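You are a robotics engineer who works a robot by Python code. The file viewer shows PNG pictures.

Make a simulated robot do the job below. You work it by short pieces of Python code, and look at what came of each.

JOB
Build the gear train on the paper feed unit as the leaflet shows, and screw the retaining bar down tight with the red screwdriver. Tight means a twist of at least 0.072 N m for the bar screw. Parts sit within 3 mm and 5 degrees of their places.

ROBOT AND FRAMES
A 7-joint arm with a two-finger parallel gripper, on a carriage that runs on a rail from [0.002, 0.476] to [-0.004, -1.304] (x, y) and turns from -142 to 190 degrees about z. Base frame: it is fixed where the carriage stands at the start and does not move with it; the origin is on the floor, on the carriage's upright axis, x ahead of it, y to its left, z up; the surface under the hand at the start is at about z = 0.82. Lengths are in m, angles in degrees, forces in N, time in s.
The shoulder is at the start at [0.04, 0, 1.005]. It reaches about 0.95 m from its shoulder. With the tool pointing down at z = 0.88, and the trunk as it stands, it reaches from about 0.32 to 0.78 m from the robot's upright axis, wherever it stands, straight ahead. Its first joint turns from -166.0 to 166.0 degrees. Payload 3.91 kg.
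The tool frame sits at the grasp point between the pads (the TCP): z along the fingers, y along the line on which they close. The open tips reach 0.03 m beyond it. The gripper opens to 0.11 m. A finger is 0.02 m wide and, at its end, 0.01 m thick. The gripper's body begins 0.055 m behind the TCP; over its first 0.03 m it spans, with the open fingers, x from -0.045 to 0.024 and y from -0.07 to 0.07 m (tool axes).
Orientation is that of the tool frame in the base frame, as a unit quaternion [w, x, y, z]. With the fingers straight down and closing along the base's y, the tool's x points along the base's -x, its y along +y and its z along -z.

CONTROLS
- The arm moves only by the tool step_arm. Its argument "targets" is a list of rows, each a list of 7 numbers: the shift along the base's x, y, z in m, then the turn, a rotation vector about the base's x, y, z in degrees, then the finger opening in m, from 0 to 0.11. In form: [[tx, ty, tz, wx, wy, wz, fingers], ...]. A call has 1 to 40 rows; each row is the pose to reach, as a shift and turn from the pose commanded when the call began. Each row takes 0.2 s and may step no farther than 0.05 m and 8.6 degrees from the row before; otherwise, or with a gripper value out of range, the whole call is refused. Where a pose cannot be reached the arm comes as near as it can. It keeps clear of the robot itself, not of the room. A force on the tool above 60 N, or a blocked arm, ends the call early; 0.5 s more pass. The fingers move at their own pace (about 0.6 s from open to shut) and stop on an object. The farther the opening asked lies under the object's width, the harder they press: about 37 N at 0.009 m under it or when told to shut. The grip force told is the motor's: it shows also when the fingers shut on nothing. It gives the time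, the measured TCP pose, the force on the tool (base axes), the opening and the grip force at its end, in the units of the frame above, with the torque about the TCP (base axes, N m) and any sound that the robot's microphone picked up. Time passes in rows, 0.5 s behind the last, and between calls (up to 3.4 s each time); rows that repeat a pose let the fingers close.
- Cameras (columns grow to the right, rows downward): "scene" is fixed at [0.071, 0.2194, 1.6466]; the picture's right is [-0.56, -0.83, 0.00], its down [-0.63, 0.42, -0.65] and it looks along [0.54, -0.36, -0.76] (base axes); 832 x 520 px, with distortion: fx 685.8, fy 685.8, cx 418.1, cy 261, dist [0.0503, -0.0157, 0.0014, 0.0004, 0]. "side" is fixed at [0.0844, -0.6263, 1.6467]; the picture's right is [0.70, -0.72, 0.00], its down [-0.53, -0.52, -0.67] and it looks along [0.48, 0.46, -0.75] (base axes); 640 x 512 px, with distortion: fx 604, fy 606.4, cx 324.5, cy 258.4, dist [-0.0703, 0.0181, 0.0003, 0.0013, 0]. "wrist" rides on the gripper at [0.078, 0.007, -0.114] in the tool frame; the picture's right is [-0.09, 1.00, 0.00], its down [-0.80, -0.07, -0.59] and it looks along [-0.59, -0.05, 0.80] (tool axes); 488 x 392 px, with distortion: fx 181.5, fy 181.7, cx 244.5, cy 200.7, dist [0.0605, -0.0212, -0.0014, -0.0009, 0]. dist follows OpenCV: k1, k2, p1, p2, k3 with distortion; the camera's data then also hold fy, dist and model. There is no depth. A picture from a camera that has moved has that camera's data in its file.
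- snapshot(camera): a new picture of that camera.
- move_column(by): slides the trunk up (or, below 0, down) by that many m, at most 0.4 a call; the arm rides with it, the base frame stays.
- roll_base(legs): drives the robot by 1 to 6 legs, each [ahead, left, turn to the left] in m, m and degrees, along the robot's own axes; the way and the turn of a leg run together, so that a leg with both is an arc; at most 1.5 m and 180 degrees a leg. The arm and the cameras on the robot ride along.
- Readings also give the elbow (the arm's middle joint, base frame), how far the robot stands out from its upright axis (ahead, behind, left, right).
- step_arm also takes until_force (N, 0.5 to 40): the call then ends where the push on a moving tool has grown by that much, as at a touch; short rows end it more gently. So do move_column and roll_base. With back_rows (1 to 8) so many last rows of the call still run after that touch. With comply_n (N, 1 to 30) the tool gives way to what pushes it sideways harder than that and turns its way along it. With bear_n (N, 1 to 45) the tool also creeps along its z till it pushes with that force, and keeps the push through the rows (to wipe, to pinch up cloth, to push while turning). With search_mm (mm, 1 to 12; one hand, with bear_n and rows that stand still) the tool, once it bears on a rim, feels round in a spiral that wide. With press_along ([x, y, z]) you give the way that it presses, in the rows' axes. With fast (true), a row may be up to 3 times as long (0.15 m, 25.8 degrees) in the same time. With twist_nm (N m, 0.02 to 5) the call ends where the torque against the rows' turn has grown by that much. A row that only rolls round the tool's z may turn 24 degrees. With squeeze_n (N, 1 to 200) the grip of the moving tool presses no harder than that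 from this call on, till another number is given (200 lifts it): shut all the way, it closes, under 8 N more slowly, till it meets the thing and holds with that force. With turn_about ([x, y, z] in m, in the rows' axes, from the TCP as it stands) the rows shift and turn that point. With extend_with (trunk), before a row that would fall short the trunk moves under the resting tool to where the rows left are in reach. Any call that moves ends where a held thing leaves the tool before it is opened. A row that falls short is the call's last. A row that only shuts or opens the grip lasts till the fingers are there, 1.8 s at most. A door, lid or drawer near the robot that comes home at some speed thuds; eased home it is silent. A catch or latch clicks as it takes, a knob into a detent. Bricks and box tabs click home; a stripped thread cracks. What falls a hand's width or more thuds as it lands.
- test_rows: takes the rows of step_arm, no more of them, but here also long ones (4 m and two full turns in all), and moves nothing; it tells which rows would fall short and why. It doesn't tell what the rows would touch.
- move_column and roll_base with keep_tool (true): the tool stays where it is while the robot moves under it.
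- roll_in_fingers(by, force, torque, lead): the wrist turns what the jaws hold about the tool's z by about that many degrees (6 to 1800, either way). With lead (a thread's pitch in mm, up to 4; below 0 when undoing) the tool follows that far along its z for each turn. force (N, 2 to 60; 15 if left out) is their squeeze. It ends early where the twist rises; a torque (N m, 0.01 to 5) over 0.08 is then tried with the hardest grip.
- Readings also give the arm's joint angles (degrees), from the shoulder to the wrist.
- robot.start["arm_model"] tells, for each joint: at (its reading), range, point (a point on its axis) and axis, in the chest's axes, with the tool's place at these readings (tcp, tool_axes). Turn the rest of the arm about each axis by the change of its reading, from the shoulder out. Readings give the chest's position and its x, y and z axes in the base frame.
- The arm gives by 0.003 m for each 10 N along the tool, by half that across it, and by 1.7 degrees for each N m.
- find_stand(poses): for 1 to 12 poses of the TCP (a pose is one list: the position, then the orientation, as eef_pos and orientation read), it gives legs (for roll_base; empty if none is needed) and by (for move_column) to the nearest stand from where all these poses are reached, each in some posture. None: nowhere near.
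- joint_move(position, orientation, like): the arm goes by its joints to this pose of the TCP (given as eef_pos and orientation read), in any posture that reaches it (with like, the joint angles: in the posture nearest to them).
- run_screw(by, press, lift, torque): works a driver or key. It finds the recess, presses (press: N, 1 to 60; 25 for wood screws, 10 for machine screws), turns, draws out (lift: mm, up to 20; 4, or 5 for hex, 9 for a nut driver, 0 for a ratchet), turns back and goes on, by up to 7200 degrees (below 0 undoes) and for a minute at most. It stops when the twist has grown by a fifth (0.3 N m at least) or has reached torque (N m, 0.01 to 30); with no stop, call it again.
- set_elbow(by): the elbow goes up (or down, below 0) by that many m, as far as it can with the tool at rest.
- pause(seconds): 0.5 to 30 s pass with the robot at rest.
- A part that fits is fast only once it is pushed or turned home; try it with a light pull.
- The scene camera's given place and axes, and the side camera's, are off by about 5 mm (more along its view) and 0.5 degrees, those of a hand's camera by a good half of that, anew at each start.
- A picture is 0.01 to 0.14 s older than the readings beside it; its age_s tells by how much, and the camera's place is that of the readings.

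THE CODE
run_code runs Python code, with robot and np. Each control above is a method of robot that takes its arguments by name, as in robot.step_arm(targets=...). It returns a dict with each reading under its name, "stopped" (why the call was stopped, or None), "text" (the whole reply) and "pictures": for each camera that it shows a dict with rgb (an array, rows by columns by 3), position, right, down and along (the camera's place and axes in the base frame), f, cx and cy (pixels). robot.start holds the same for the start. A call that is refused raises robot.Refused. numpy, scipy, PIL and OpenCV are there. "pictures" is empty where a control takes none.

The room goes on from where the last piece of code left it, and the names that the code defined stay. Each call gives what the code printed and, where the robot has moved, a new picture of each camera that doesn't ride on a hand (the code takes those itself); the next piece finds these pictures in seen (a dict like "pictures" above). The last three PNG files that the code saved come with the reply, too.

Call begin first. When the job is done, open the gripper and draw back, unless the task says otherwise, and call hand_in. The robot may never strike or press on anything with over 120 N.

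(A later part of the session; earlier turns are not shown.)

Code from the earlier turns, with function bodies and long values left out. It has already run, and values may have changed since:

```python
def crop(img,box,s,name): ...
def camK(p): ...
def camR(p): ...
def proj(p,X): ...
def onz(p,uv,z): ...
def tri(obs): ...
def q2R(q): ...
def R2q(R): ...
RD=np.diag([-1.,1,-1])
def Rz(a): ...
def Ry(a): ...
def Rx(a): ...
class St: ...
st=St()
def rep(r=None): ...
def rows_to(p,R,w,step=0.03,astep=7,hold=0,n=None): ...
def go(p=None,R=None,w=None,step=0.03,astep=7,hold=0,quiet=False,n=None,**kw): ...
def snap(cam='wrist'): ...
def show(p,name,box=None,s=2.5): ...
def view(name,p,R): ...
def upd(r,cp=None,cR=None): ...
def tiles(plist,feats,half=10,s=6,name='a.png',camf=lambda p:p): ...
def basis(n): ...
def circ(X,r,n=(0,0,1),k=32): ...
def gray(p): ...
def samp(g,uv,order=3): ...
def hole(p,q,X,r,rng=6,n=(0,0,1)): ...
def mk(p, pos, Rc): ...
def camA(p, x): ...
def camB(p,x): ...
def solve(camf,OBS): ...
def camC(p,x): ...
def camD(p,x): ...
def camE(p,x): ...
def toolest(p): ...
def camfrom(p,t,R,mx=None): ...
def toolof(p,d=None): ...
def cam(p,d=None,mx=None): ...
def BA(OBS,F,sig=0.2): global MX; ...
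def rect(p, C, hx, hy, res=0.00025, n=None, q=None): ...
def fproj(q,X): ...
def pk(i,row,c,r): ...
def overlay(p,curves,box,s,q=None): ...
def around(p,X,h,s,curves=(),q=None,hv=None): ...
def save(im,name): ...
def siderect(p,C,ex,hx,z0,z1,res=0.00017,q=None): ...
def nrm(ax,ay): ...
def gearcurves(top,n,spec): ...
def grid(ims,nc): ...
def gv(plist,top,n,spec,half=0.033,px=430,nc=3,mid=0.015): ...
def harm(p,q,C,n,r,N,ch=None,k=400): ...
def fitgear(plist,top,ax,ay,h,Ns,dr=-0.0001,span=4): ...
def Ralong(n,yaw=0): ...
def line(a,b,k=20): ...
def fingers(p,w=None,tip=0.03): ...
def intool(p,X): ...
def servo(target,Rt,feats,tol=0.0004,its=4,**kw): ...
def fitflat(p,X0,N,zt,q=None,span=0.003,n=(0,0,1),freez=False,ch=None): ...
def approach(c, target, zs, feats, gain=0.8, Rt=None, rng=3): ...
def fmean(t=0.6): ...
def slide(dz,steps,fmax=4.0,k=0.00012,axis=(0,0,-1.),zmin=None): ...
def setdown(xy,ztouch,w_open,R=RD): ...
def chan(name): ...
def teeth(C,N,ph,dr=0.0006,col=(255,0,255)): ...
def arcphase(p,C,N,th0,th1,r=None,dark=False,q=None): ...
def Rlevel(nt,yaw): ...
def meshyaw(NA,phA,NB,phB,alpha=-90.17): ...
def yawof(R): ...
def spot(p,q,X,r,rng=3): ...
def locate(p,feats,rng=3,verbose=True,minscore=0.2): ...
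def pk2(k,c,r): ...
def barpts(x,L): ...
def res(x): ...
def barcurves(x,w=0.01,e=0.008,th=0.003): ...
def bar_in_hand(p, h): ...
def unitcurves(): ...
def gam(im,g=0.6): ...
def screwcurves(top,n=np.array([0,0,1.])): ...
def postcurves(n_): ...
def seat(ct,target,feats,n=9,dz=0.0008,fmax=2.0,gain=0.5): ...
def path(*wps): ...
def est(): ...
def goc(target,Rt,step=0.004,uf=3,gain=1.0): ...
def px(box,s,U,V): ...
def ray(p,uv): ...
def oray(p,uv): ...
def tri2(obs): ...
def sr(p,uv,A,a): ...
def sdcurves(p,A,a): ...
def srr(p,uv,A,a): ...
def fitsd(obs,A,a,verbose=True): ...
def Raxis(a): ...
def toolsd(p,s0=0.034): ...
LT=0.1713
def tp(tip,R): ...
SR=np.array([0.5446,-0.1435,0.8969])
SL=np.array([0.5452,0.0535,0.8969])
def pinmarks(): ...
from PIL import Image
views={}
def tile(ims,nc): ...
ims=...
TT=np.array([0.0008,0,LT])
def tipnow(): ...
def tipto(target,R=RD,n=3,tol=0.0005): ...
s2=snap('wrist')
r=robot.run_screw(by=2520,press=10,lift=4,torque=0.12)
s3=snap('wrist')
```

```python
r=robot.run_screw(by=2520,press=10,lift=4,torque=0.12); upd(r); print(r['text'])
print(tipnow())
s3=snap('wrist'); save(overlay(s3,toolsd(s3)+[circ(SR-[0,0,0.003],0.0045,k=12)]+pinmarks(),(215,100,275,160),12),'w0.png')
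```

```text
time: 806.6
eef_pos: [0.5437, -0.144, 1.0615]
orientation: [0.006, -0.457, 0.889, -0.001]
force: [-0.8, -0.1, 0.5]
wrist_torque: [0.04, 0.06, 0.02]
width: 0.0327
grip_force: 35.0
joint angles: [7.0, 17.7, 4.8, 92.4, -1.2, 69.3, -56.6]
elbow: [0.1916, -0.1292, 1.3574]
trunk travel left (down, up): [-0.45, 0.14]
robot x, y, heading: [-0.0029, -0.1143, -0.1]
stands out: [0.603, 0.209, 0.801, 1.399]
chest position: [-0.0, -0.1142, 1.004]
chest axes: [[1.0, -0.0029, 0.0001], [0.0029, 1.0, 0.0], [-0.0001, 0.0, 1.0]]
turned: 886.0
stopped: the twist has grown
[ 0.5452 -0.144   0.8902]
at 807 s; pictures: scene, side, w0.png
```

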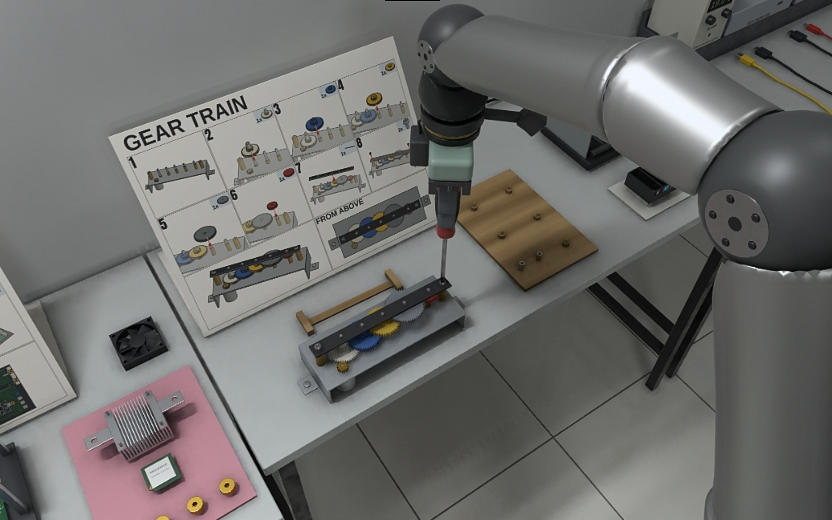

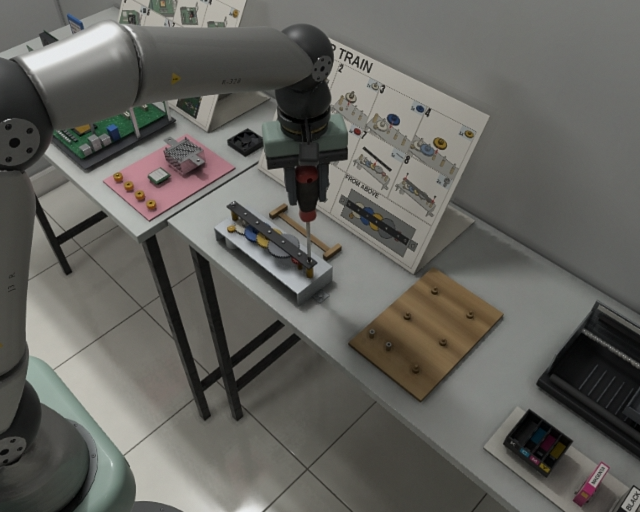

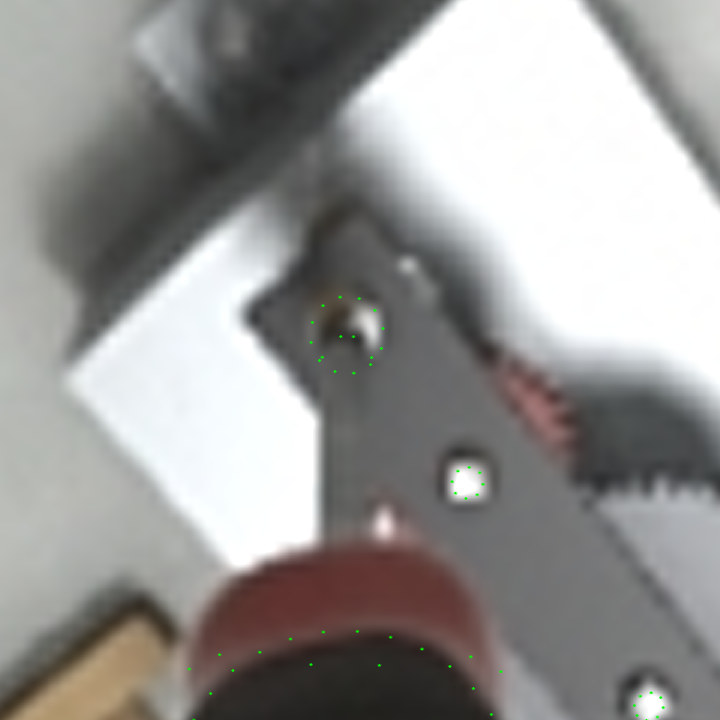

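```python
def tz(n=6):
    T=[];Fz=[]
    for i in range(n):
        r=robot.pause(seconds=0.5); T.append(r['wrist_torque']); Fz.append(r['force'])
    upd(r)
    return np.round(np.mean(T,0),3),np.round(np.mean(Fz,0),2)
print('rest',tz())
r=robot.step_arm(targets=[[0,0,0,0,0,0,0.0]]*8,bear_n=10); upd(r); rep(r); print(tipnow(),tz())
def twist_step(deg):
    zt=st.R[:,2]; w=zt*deg
    r=robot.step_arm(targets=[[0,0,0,*w,0.0]]*2,turn_about=list(st.R@TT)); upd(r)
    if r['stopped'] or 'sound' in r: print(r['text'])
for i in range(4):
    twist_step(1.0); T,Fm=tz(4); print(i,round(yawof(st.R),2),T,Fm,tipnow())
    if T[2]>0.09: break
```

```text
rest (array([ 0.012, -0.002, -0.005]), array([ 0.1 , -0.02, -0.22]))
t 811.5 p [0.5437, -0.1441, 1.0615] rot [ 0.   -0.71 54.36] F [-1.0, 1.2, 9.6] T [0.02, 0.08, 0.06] w 0.0325 g 35.7 stop None 
[ 0.5451 -0.1438  0.8902] (array([0.035, 0.093, 0.035]), array([-0.65, -0.03,  8.58]))
0 53.38 [-0.012  0.075  0.028] [-0.15  0.05 10.77] [ 0.545  -0.1441  0.8902]
1 52.46 [-0.01   0.04   0.035] [-0.52 -0.02  8.02] [ 0.5453 -0.1437  0.8902]
2 51.59 [-0.008  0.042  0.053] [-0.52  0.42  8.43] [ 0.5457 -0.1435  0.8895]
3 50.41 [0.015 0.05  0.042] [-0.5   0.15  8.38] [ 0.5449 -0.1434  0.8911]
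at 826 s; pictures: scene, side
```

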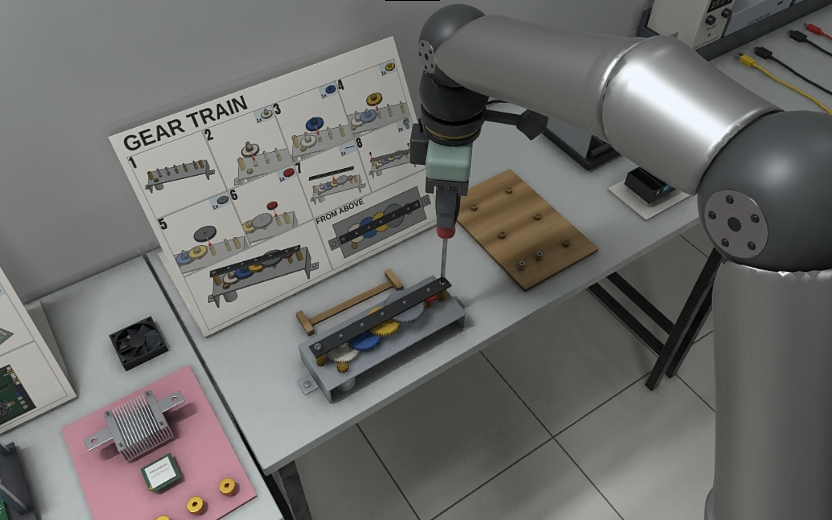

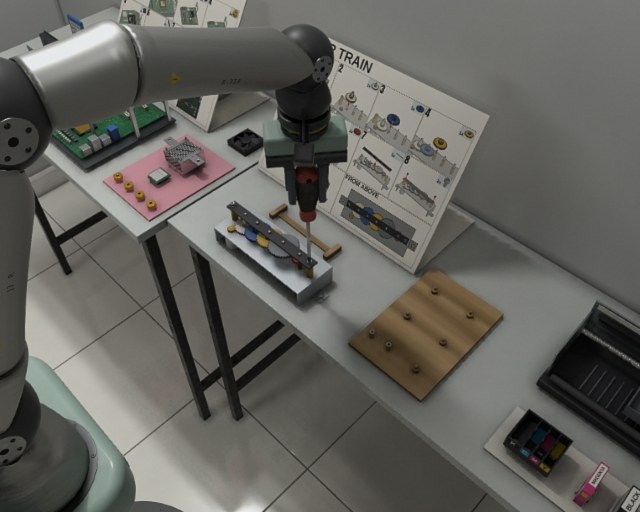

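```python
sA=snap('wrist')
for i in range(8):
    twist_step(2.0); T0=st.last['wrist_torque']; T,Fm=tz(4); print(i,round(yawof(st.R),2),T0,T,Fm,tipnow())
    if T[2]>0.09: break
sB=snap('wrist')
Image.fromarray(tile([overlay(s,toolsd(s),(200,110,290,220),6) for s in (sA,sB)],2)).save('w0.png')
```

```text
0 48.41 [0.03, 0.06, 0.1] [0.01  0.058 0.03 ] [-0.48 -0.12  8.72] [ 0.545  -0.1432  0.8911]
1 46.41 [-0.08, 0.15, 0.13] [-0.078  0.122  0.05 ] [-0.48 -0.52  8.28] [ 0.5444 -0.1439  0.8906]
2 44.41 [-0.03, 0.11, 0.07] [-0.032  0.038  0.072] [-0.07  0.   10.85] [ 0.5447 -0.144   0.8906]
3 42.3 [-0.05, -0.03, 0.08] [-0.072 -0.015  0.058] [-0.07 -0.3  10.17] [ 0.545  -0.1443  0.8909]
4 40.49 [0.0, 0.06, 0.14] [0.035 0.073 0.065] [-0.3   0.15 10.65] [ 0.5464 -0.1439  0.8907]
5 38.43 [-0.02, -0.02, 0.11] [-0.032 -0.042  0.082] [-0.08 -0.28  9.88] [ 0.5459 -0.1433  0.8906]
6 36.61 [-0.07, -0.04, 0.04] [-0.035 -0.065  0.048] [ 0.42 -0.12 10.38] [ 0.5457 -0.1435  0.8906]
7 34.44 [-0.05, -0.05, 0.08] [-0.04  -0.032  0.112] [ 0.6  -0.18 10.25] [ 0.545  -0.1429  0.8904]
at 847 s; pictures: scene, side, w0.png
```

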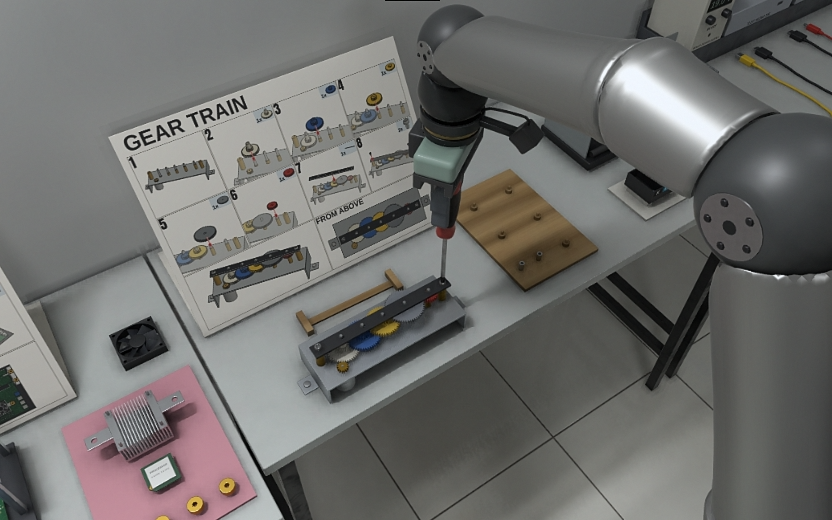

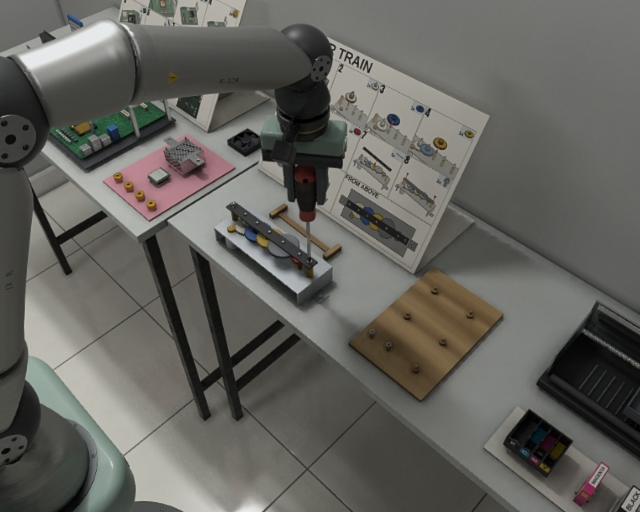

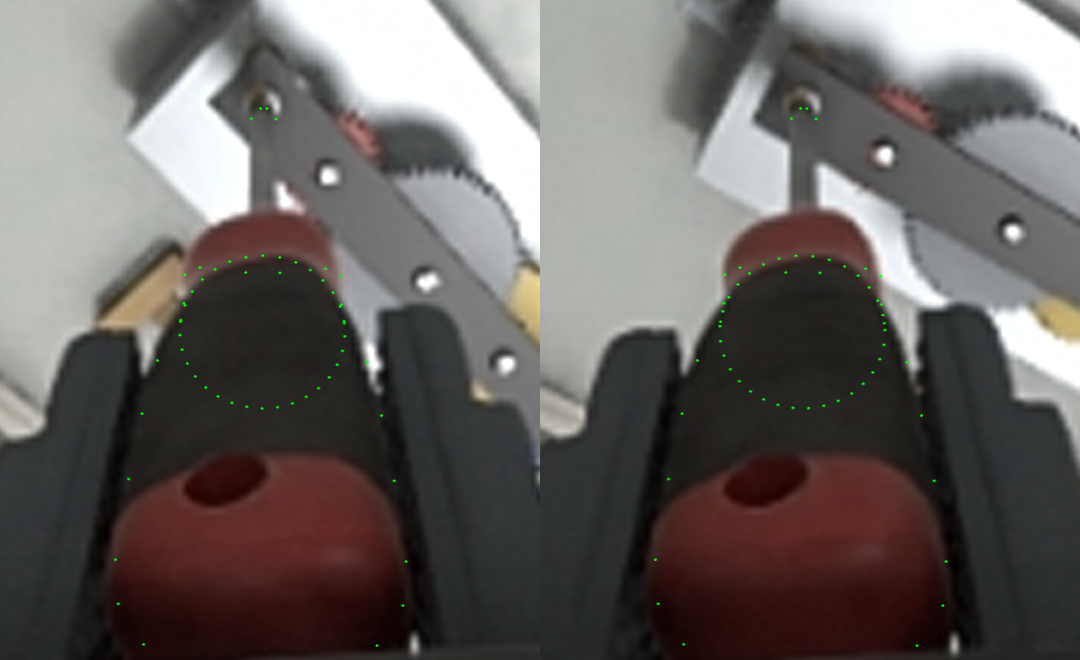

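```python
print('now',tz(10))
log=[]
for i in range(5):
    twist_step(2.0); Ts=[st.last['wrist_torque'][2]]
    for k in range(3):
        r=robot.pause(seconds=0.5); Ts.append(r['wrist_torque'][2])
    upd(r); log.append(Ts); print(i,round(yawof(st.R),2),Ts,np.round(np.mean(Ts),3),r['mean force'],tipnow(), r['time'])
    if np.mean(Ts)>0.115: break
print(np.mean(log,0))
```

```text
now (array([-0.042, -0.025,  0.082]), array([-0.08, -0.13, 10.2 ]))
0 32.52 [0.16, 0.07, 0.09, 0.07] 0.098 [-0.78, -0.37, 10.57] [ 0.5452 -0.1444  0.8907] 854.6
1 30.38 [0.14, 0.09, 0.08, 0.06] 0.092 [-0.57, -0.2, 8.53] [ 0.5456 -0.1442  0.8907] 856.8
2 28.49 [0.16, 0.1, 0.12, 0.1] 0.12 [-1.02, -0.22, 8.56] [ 0.5465 -0.1432  0.8896] 858.9
[0.1533 0.0867 0.0967 0.0767]
at 859 s; pictures: scene, side
```

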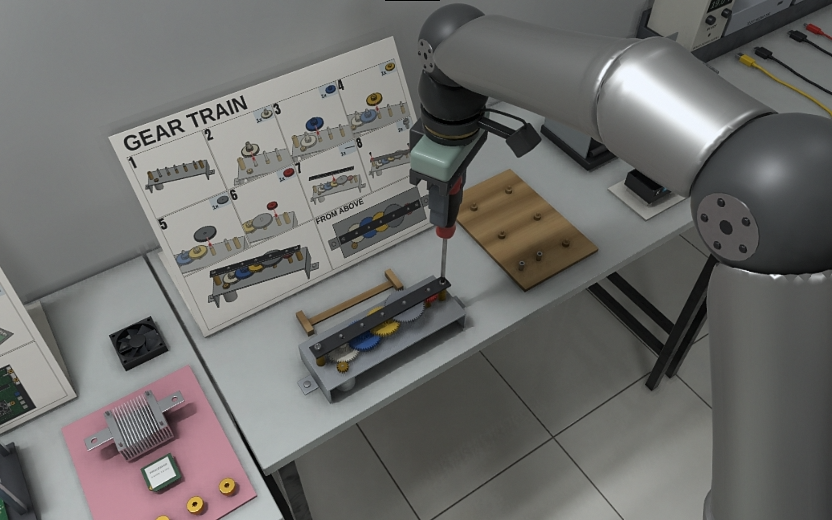

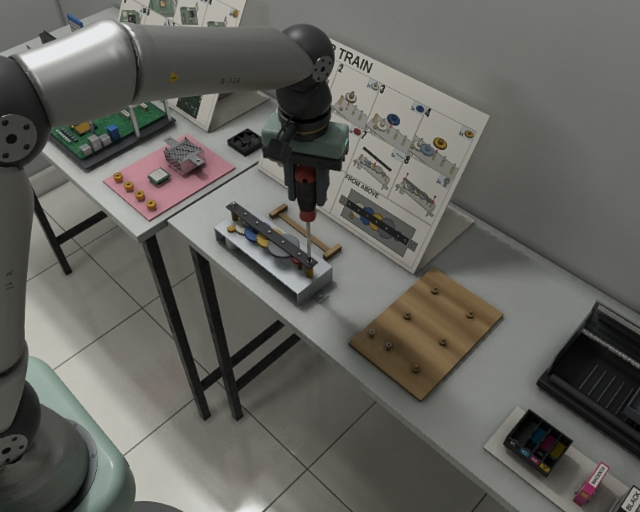

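```python
print('static',tz(20))
```

```text
static (array([-0.061,  0.148,  0.082]), array([-0.91, -0.26,  8.78]))
at 870 s; pictures: scene, side
```

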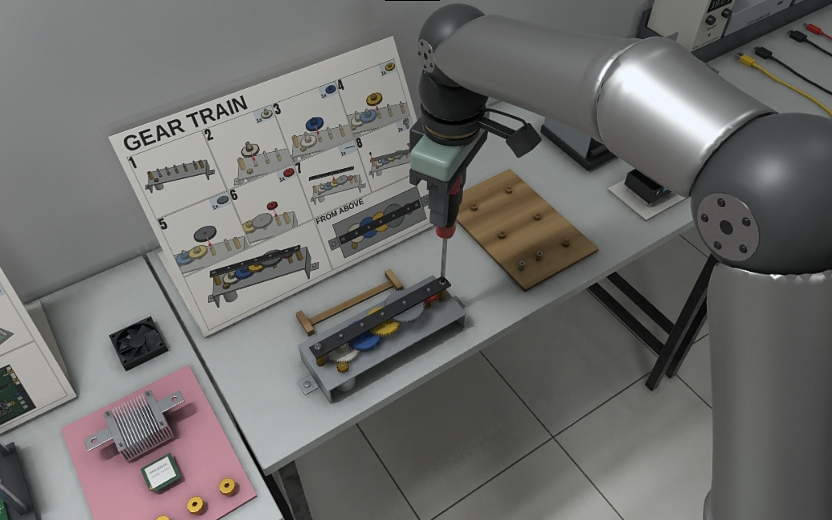

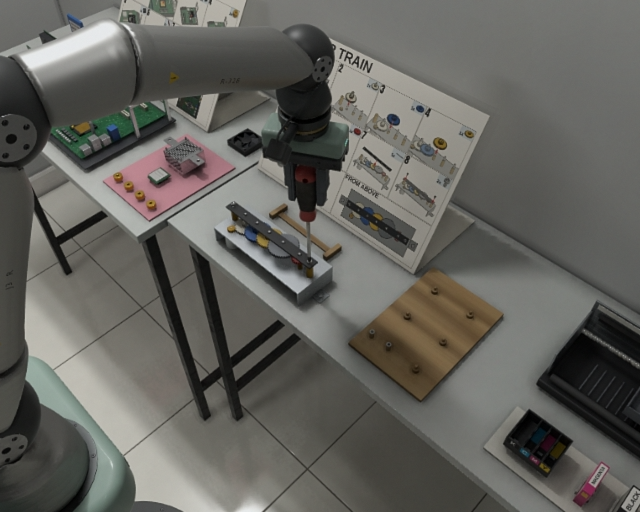

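```python
def creep(n,deg=1.0,lim=0.2):
    imm=[];stat=[]
    for i in range(n):
        twist_step(deg); imm.append(st.last['wrist_torque'][2])
        r=robot.pause(seconds=1.0); upd(r); stat.append(r['wrist_torque'][2])
        if 'sound' in r['text']: print(r['text'])
        if imm[-1]>lim: break
    print('yaw',round(yawof(st.R),1),'imm',imm,np.round(np.mean(imm),3),'stat',stat,np.round(np.mean(stat),3),r['mean force'],tipnow())
creep(5); print(tz(12))
creep(5); print(tz(12))
```

```text
yaw 23.5 imm [0.18, 0.12, 0.13, 0.12, 0.06] 0.122 stat [0.07, 0.12, 0.08, 0.08, 0.11] 0.092 [-0.08, -0.53, 10.54] [ 0.5454 -0.1426  0.8912]
(array([-0.094,  0.072,  0.094]), array([-0.48, -0.45, 10.35]))
yaw 18.4 imm [0.13, 0.18, 0.12, 0.16, 0.16] 0.15 stat [0.11, 0.11, 0.1, 0.09, 0.14] 0.11 [-0.61, -0.46, 10.59] [ 0.546  -0.1423  0.8911]
(array([-0.065,  0.09 ,  0.092]), array([-0.51, -0.08, 10.68]))
at 899 s; pictures: scene, side
```

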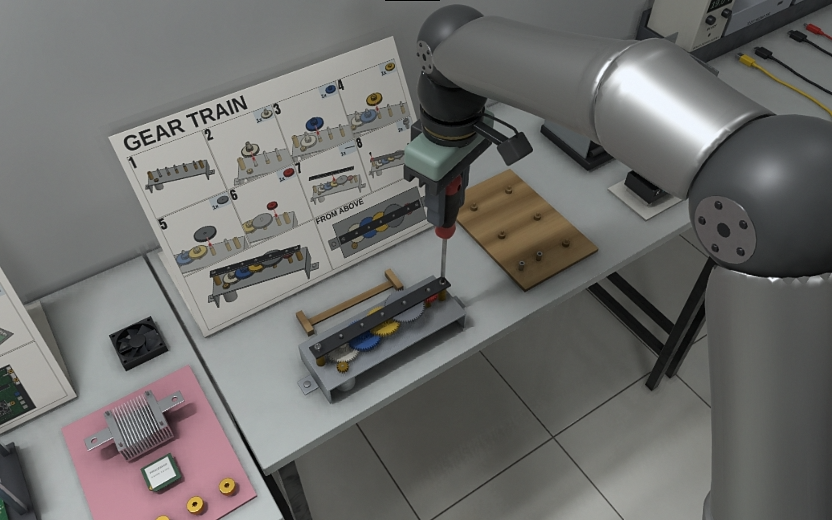

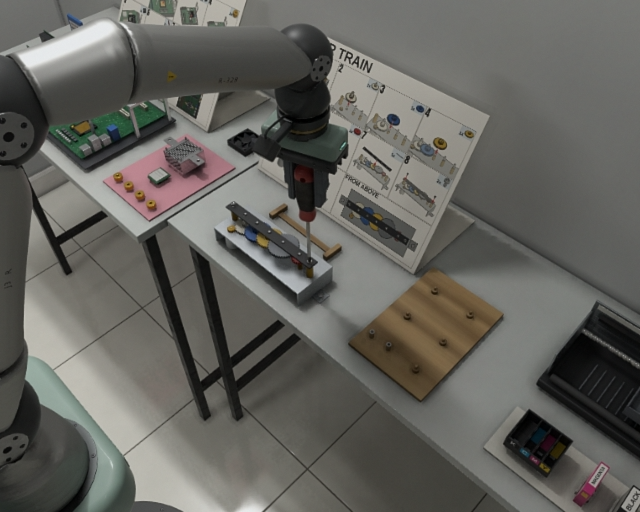

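```python
creep(5,lim=0.22); print(tz(8))
creep(5,lim=0.22); print(tz(16))
```

```text
yaw 13.7 imm [0.11, 0.18, 0.17, 0.13, 0.08] 0.134 stat [0.14, 0.11, 0.07, 0.12, 0.04] 0.096 [-0.26, 0.49, 10.54] [ 0.5463 -0.1437  0.8906]
(array([0.017, 0.016, 0.102]), array([-0.02,  0.26, 10.55]))
yaw 8.6 imm [0.11, 0.16, 0.14, 0.17, 0.16] 0.148 stat [0.06, 0.11, 0.1, 0.12, 0.07] 0.092 [0.47, -0.57, 8.35] [ 0.5457 -0.1439  0.8897]
(array([-0.081, -0.033,  0.121]), array([ 0.02, -0.46,  8.49]))
at 929 s; pictures: scene, side
```

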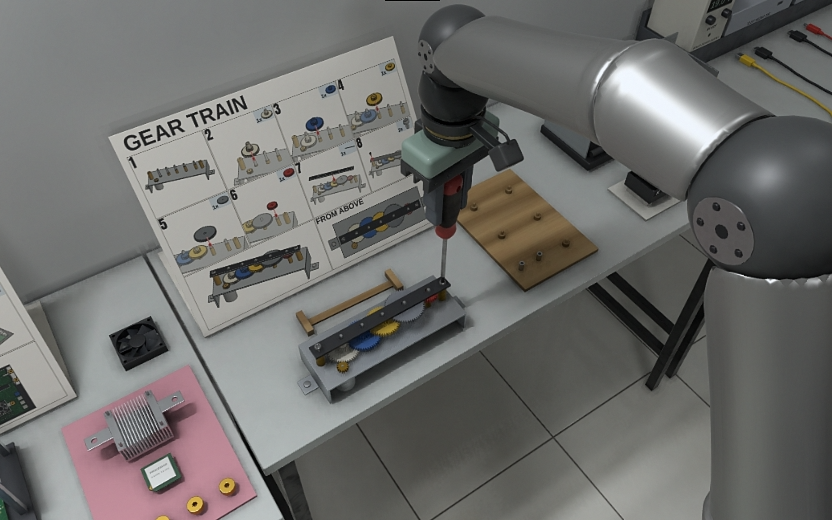

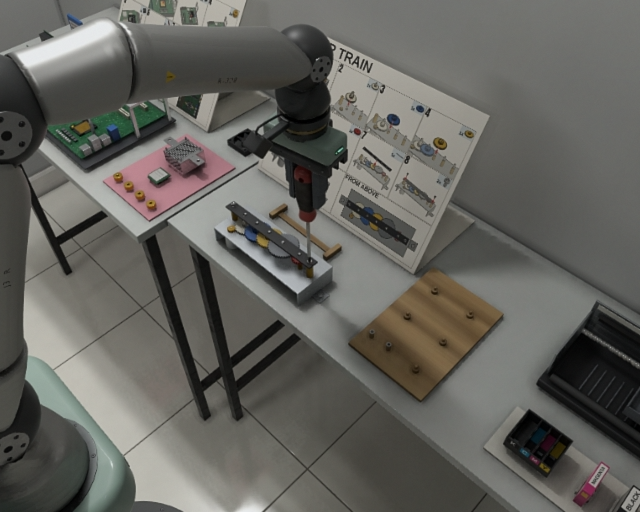

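```python
twist_step(-0.5); print(tz(4))
r=robot.step_arm(targets=[[0,0,0.001*k,0,0,0,0.0] for k in range(1,7)]+[[0,0,0.006+0.003*k,0,0,0,0.0] for k in range(1,7)]); upd(r); rep(r); print(tz(6),tipnow())
go(tp(SR+[0,0,0.03],RD),RD,hold=1)
s4=snap('wrist')
go(tp(SL+[0,0,0.03],RD),RD,step=0.02,hold=1)
go(tp(SL+[0,0,0.015],RD),RD,step=0.005,hold=2,until_force=3)
s5=snap('wrist')
save(overlay(s4,toolsd(s4)+[circ(SR-[0,0,0.0046],0.0045,k=12)]+pinmarks(),(215,100,275,160),12),'w0.png')
save(overlay(s5,toolsd(s5)+[circ(SL-[0,0,0.002],0.0045,k=12)]+pinmarks(),(205,100,265,160),12),'w1.png')
```

```text
(array([-0.068, -0.042,  0.09 ]), array([ 0.6 , -0.18,  8.3 ]))
t 934.1 p [0.5446, -0.1452, 1.0806] rot [ 0.46 -0.8   8.95] F [0.2, -0.4, -0.9] T [-0.03, 0.02, 0.0] w 0.0325 g 34.9 stop None 
(array([ 0.   , -0.002, -0.01 ]), array([-0.3 ,  0.08, -0.45])) [ 0.5462 -0.1438  0.9089]
t 937.9 p [0.5455, -0.1431, 1.0982] rot [ 0.    0.11 -0.23] F [0.4, -0.3, -0.9] T [-0.01, -0.03, 0.01] w 0.0325 g 35.1 stop None 
t 940.3 p [0.5456, 0.056, 1.1005] rot [-0.11  0.11 -0.11] F [0.2, -0.4, -1.0] T [0.0, 0.0, 0.01] w 0.0325 g 34.4 stop None 
t 941.5 p [0.5449, 0.0556, 1.083] rot [ 0.    0.11 -0.11] F [-0.1, 0.3, -0.7] T [-0.03, -0.01, -0.01] w 0.0325 g 34.3 stop None
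at 942 s; pictures: scene, side, w0.png, w1.png
```

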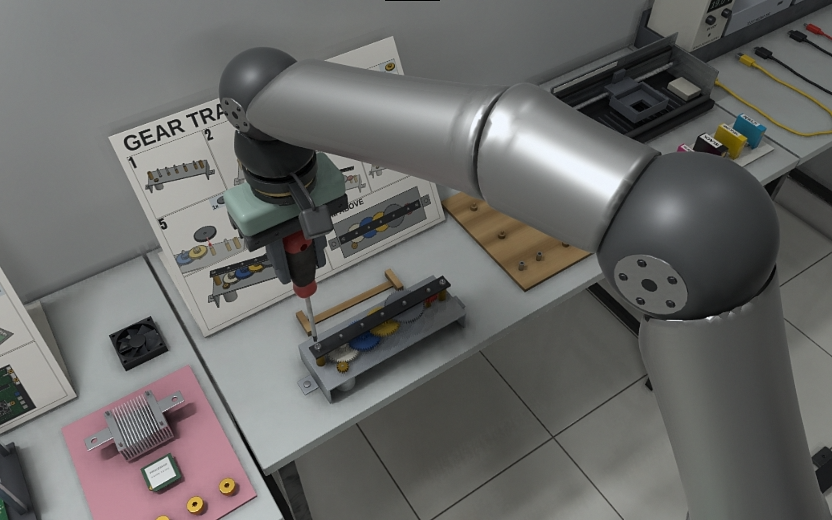

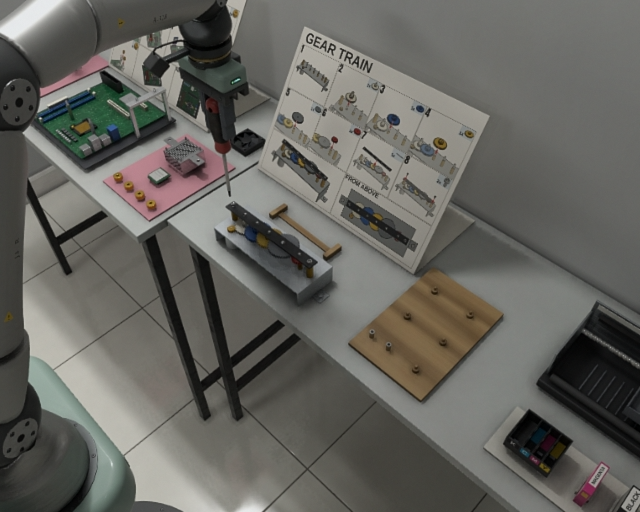

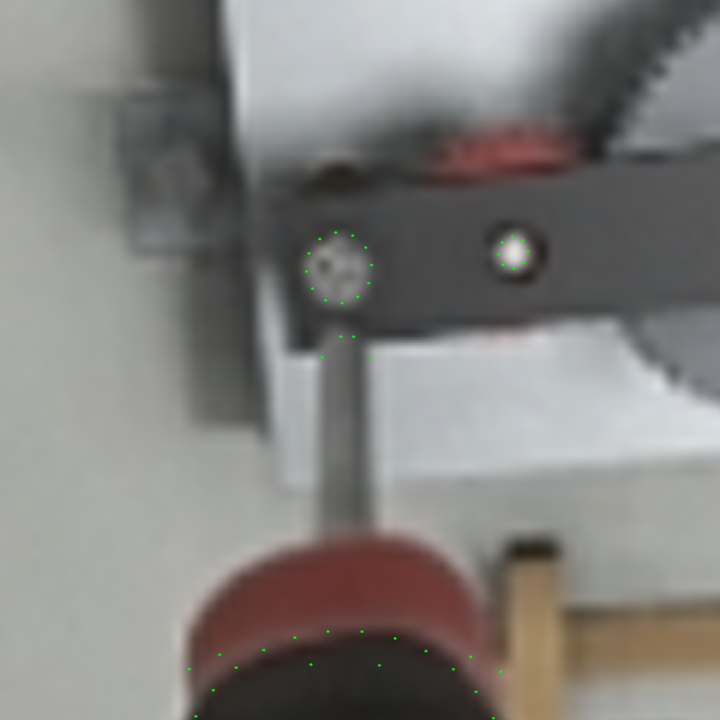

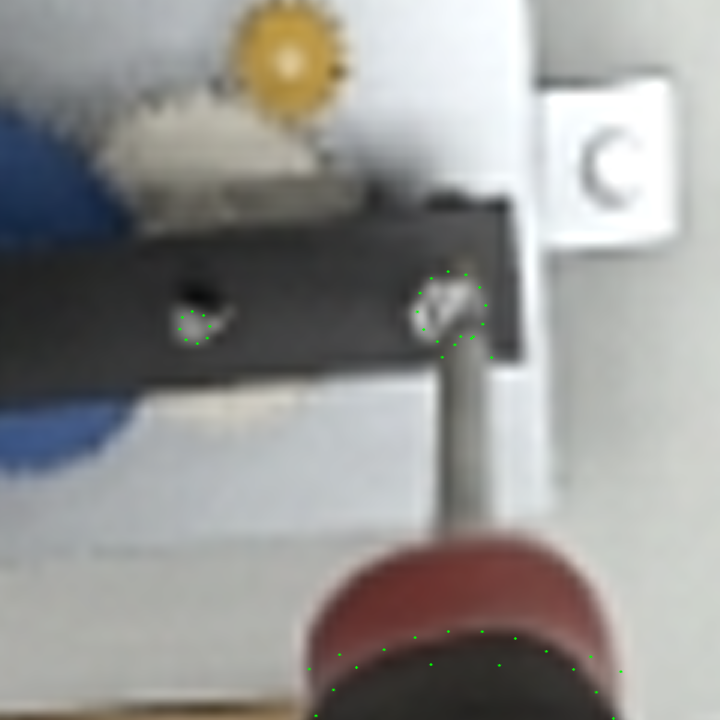

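```python
SLe=np.array([0.5457,0.0531,0.8969])
tipto(SLe+[0,0,0.0055],n=4)
s6=snap('wrist'); save(overlay(s6,toolsd(s6)+[circ(SL-[0,0,0.002],0.0045,k=12)]+pinmarks(),(205,100,265,160),12),'w1.png')
if np.linalg.norm((tipnow()-SLe)[:2])<0.0012:
    r=robot.run_screw(by=2520,press=10,lift=4,torque=0.12); upd(r); print(r['text']); print(tipnow())
    s3=snap('wrist'); save(overlay(s3,toolsd(s3)+[circ(SL-[0,0,0.003],0.0045,k=12)]+pinmarks(),(215,100,275,160),12),'w0.png')
```

```text
tip [0.5459 0.0527 0.9014] err mm [ 0.16 -0.4  -1.  ] F [0.3, -0.4, -1.8]
time: 998.3
eef_pos: [0.5462, 0.0519, 1.067]
orientation: [0.0, 0.857, 0.515, -0.009]
force: [-0.4, -0.1, -1.1]
wrist_torque: [0.03, -0.01, 0.02]
width: 0.0326
grip_force: 34.7
joint angles: [-31.9, 23.5, -18.3, 84.1, 7.1, 74.5, 130.7]
elbow: [0.2038, -0.0309, 1.3416]
trunk travel left (down, up): [-0.45, 0.14]
robot x, y, heading: [-0.0029, -0.1143, -0.1]
stands out: [0.613, 0.209, 0.801, 1.399]
chest position: [-0.0007, -0.1155, 1.0036]
chest axes: [[1.0, -0.0029, 0.0001], [0.0029, 1.0, 0.0], [-0.0001, 0.0, 1.0]]
turned: 898.0
[0.5439 0.051  0.8957]
at 998 s; pictures: scene, side, w1.png, w0.png
```

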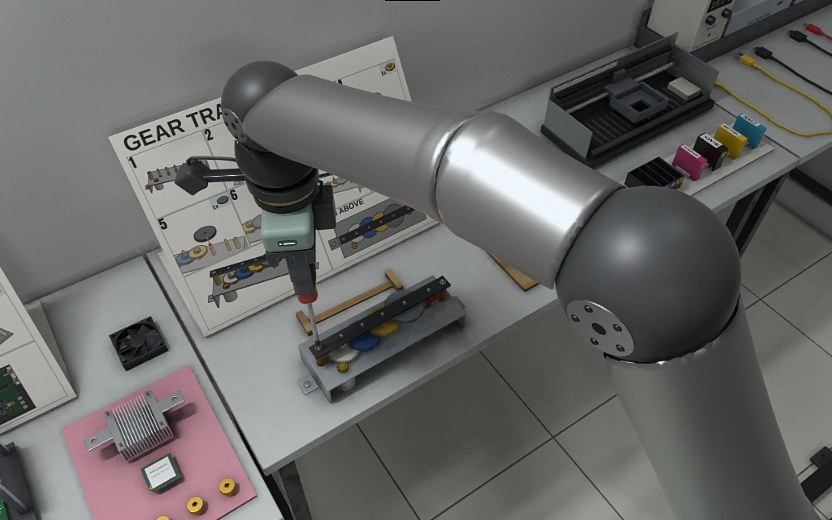

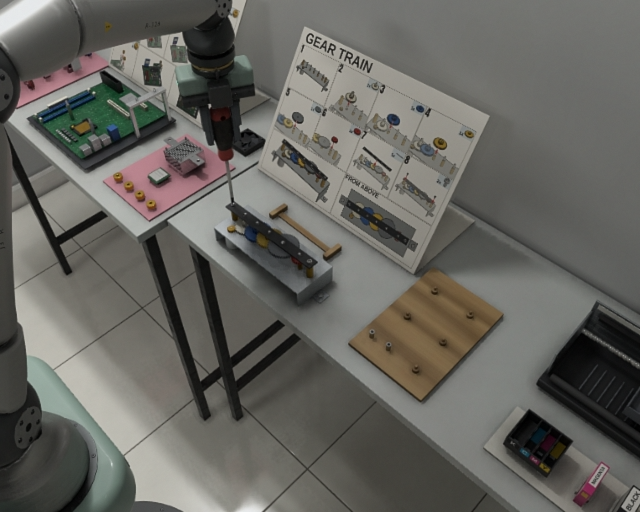

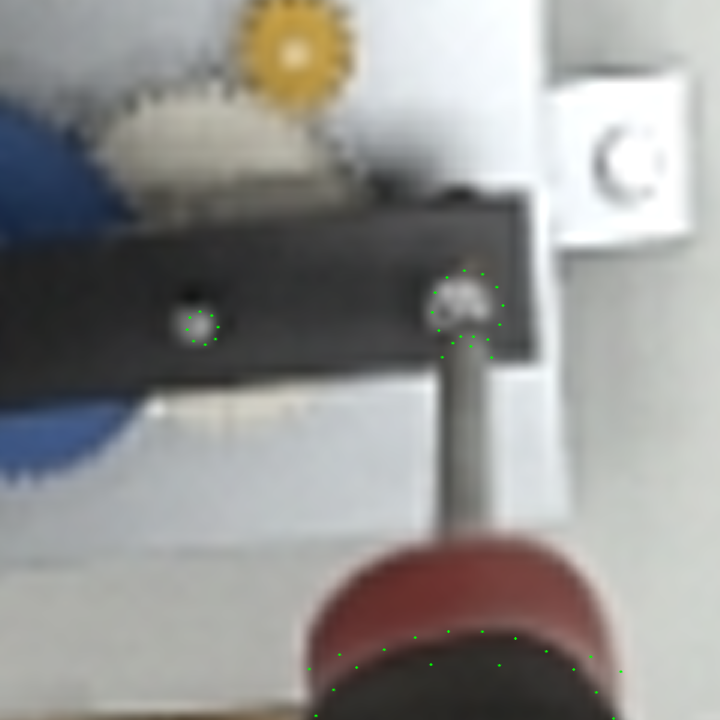

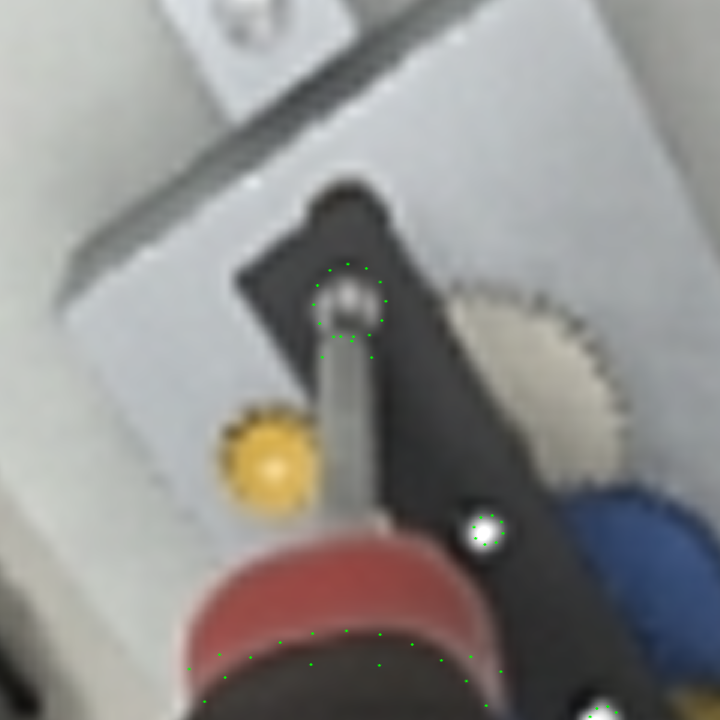

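```python
go(st.p+np.array([0,0,0.004]),step=0.002,hold=1)
Ry_=Rz(yawof(st.R))@RD
tipto(np.array([0.5453,0.0528,0.9000]),Ry_,n=4)
r=robot.run_screw(by=1440,press=10,lift=4,torque=0.12); upd(r); print(r['text']); print(tipnow())
s3=snap('wrist'); save(overlay(s3,toolsd(s3)+[circ(SL-[0,0,0.0046],0.0045,k=12)]+pinmarks(),(215,100,275,160),12),'w0.png')
```

```text
t 998.9 p [0.5473, 0.0532, 1.0721] rot [  -1.24   -0.14 -117.99] F [1.1, 0.3, -0.9] T [0.02, 0.0, -0.01] w 0.0326 g 34.6 stop None 
tip [0.5463 0.0528 0.8989] err mm [ 1.04 -0.01 -1.1 ] F [0.6, -0.5, 0.1]
time: 1043.8
eef_pos: [0.5457, 0.0549, 1.0622]
orientation: [0.0, 0.765, -0.644, -0.003]
force: [-0.1, -0.3, 0.7]
wrist_torque: [0.03, -0.02, 0.05]
width: 0.0326
grip_force: 35.0
joint angles: [-4.4, 23.4, 19.5, 85.5, -7.6, 72.7, -75.4]
elbow: [0.2208, -0.0888, 1.3372]
trunk travel left (down, up): [-0.45, 0.14]
robot x, y, heading: [-0.0029, -0.1143, -0.1]
stands out: [0.605, 0.209, 0.801, 1.399]
chest position: [-0.0007, -0.1154, 1.0034]
chest axes: [[1.0, -0.0028, 0.0001], [0.0028, 1.0, -0.0001], [-0.0001, 0.0001, 1.0]]
turned: 594.0
stopped: the twist has grown
[0.5451 0.0548 0.8909]
at 1044 s; pictures: scene, side, w0.png
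```

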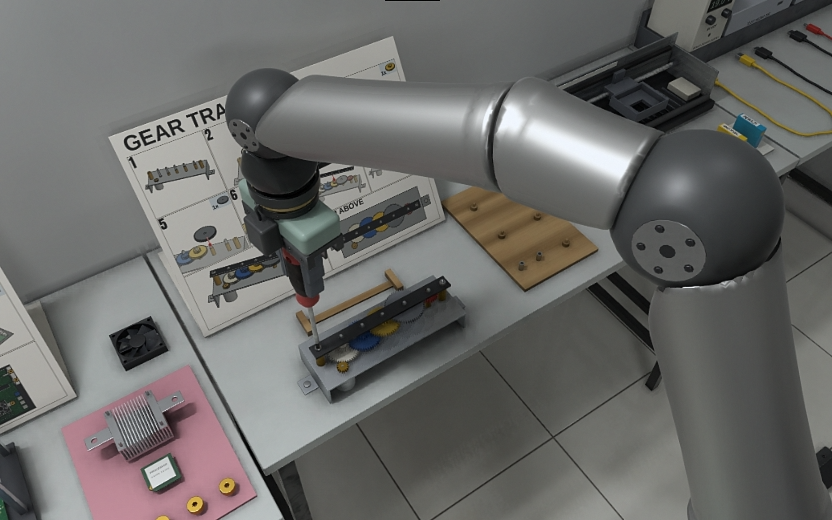

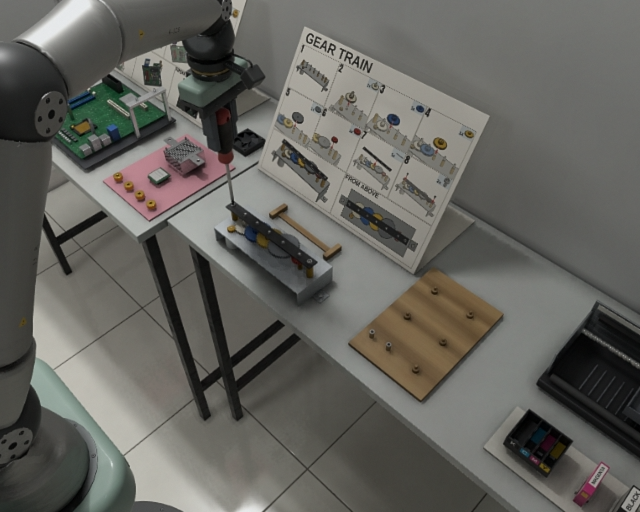

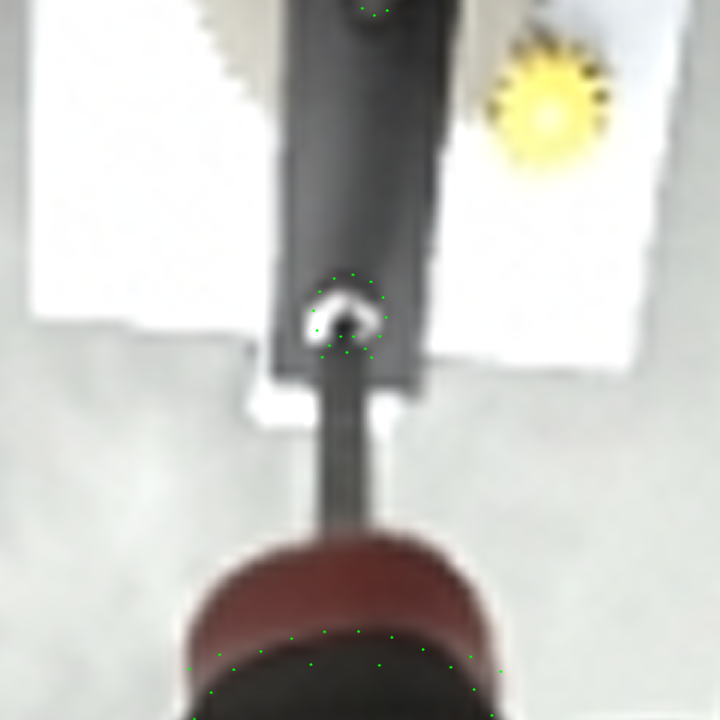

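```python
r=robot.step_arm(targets=[[0,0,0,0,0,0,0.0]]*8,bear_n=10); upd(r); rep(r); print(tipnow(),tz(8))
for j in range(4):
    creep(4,deg=2.0,lim=0.21); T,Fm=tz(8); print(T,Fm)
    if T[2]>0.085: break
```

```text
t 1045.6 p [0.5456, 0.0546, 1.0622] rot [ 0.39  0.   99.82] F [0.2, 0.0, 8.8] T [0.01, 0.07, 0.0] w 0.0326 g 34.6 stop None 
[0.545  0.0545 0.8909] (array([-0.012,  0.051, -0.004]), array([-0.52, -0.11,  8.36]))
yaw 92.1 imm [0.07, 0.05, 0.05, 0.13] 0.075 stat [0.0, 0.02, 0.1, 0.09] 0.053 [-0.38, 0.35, 8.39] [0.5452 0.0547 0.8908]
[-0.     0.068  0.066] [-0.4   0.3   8.65]
yaw 84.2 imm [0.1, 0.18, 0.18, 0.17] 0.158 stat [0.07, 0.05, 0.12, 0.1] 0.085 [-0.69, -0.84, 10.61] [0.5452 0.0553 0.8907]
[-0.118  0.085  0.105] [-0.45 -0.7  10.92]
at 1071 s; pictures: scene, side
```

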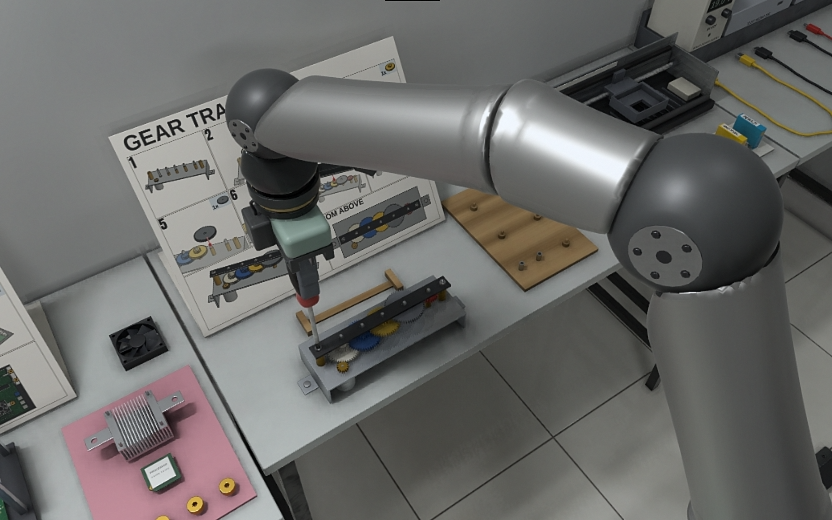

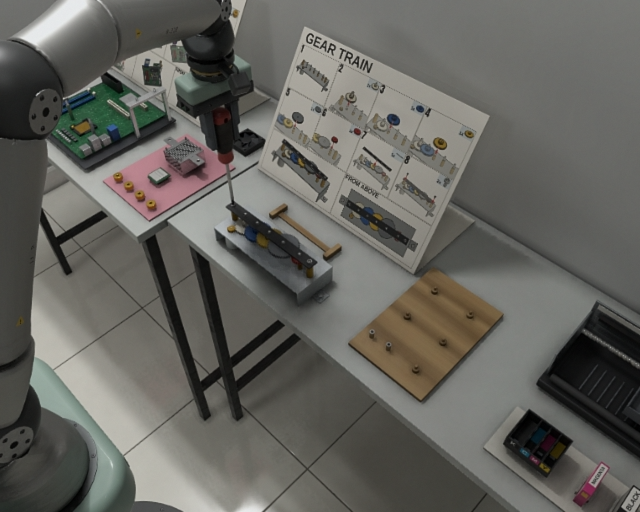

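```python
T,Fm=tz(16); print(T,Fm)
for j in range(3):
    if T[2]>0.108: break
    creep(5,deg=1.0,lim=0.22); T,Fm=tz(16); print(T,Fm)
```

```text
[-0.108  0.079  0.098] [-0.48 -0.67 10.41]
yaw 79.1 imm [0.1, 0.12, 0.1, 0.19, 0.16] 0.134 stat [0.14, 0.15, 0.13, 0.07, 0.09] 0.116 [-0.37, -0.06, 8.44] [0.5456 0.0551 0.89  ]
[-0.022  0.069  0.087] [-0.44 -0.11  8.41]
yaw 74.2 imm [0.12, 0.17, 0.18, 0.17, 0.14] 0.156 stat [0.07, 0.16, 0.11, 0.08, 0.08] 0.1 [-0.06, 0.36, 8.04] [0.5462 0.0562 0.8903]
[ 0.039 -0.021  0.081] [-0.06  0.35  8.09]
yaw 69.4 imm [0.1, 0.18, 0.1, 0.11, 0.19] 0.136 stat [0.08, 0.09, 0.13, 0.06, 0.09] 0.09 [0.26, -0.47, 8.18] [0.546  0.0547 0.8891]
[-0.095 -0.047  0.108] [ 0.13 -0.64  8.34]
at 1128 s; pictures: scene, side
```

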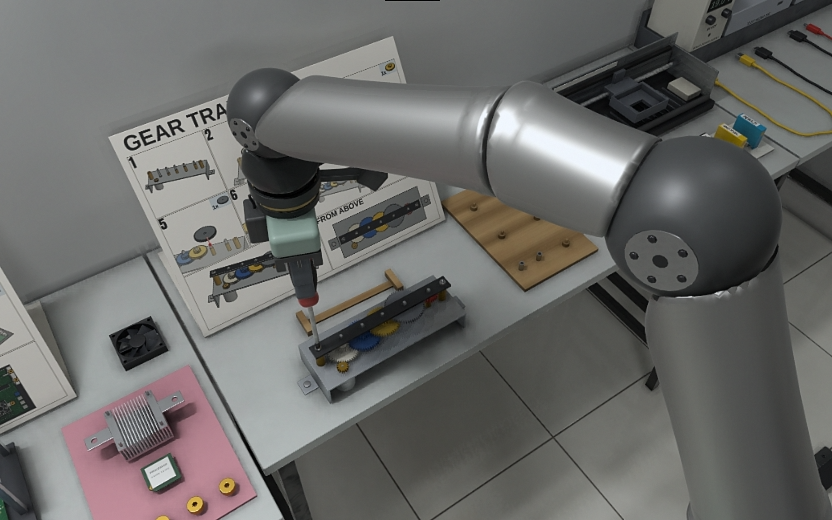

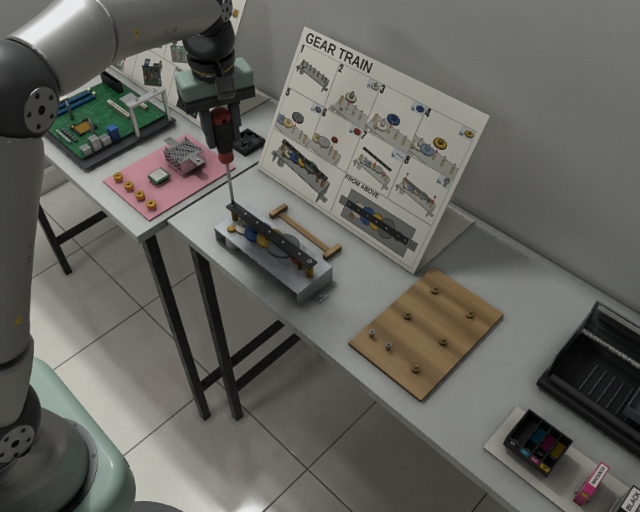

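```python
sC=snap('wrist')
twist_step(-0.5)
r=robot.step_arm(targets=[[0,0,0.001*k,0,0,0,0.0] for k in range(1,7)]+[[0,0,0.006+0.003*k,0,0,0,0.0] for k in range(1,7)]); upd(r); print(r['text']); print(tz(6),tipnow())
go(tp(SL+[0,0,0.04],RD),RD,hold=1)
s7=snap('wrist')
Image.fromarray(tile([overlay(s,toolsd(s),(200,100,290,220),6) for s in (sA,sC,s7)],3)).save('w0.png')
```

```text
time: 1131.4
eef_pos: [0.5469, 0.0536, 1.0801]
orientation: [0.001, -0.568, 0.823, 0.005]
force: [0.1, -0.4, 0.2]
wrist_torque: [0.0, -0.02, -0.01]
width: 0.0326
grip_force: 34.7
joint angles: [-8.1, 22.4, 14.1, 83.1, -5.0, 75.2, -47.0]
elbow: [0.2145, -0.0825, 1.3428]
joints allow a turn about the tool's z of: [230.0, -170.0]
trunk travel left (down, up): [-0.45, 0.14]
robot x, y, heading: [-0.0029, -0.1143, -0.1]
stands out: [0.607, 0.209, 0.801, 1.399]
chest position: [-0.001, -0.1153, 1.0052]
chest axes: [[1.0, -0.0029, 0.0001], [0.0029, 1.0, 0.0], [-0.0001, 0.0, 1.0]]
(array([ 0.005,  0.008, -0.007]), array([ 0.03, -0.15, -0.78])) [0.5458 0.0545 0.9083]
t 1136.9 p [0.546, 0.0553, 1.1101] rot [0.11 0.11 0.34] F [0.2, 0.1, -0.9] T [0.02, 0.02, 0.02] w 0.0326 g 34.5 stop None
at 1137 s; pictures: scene, side, w0.png
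```

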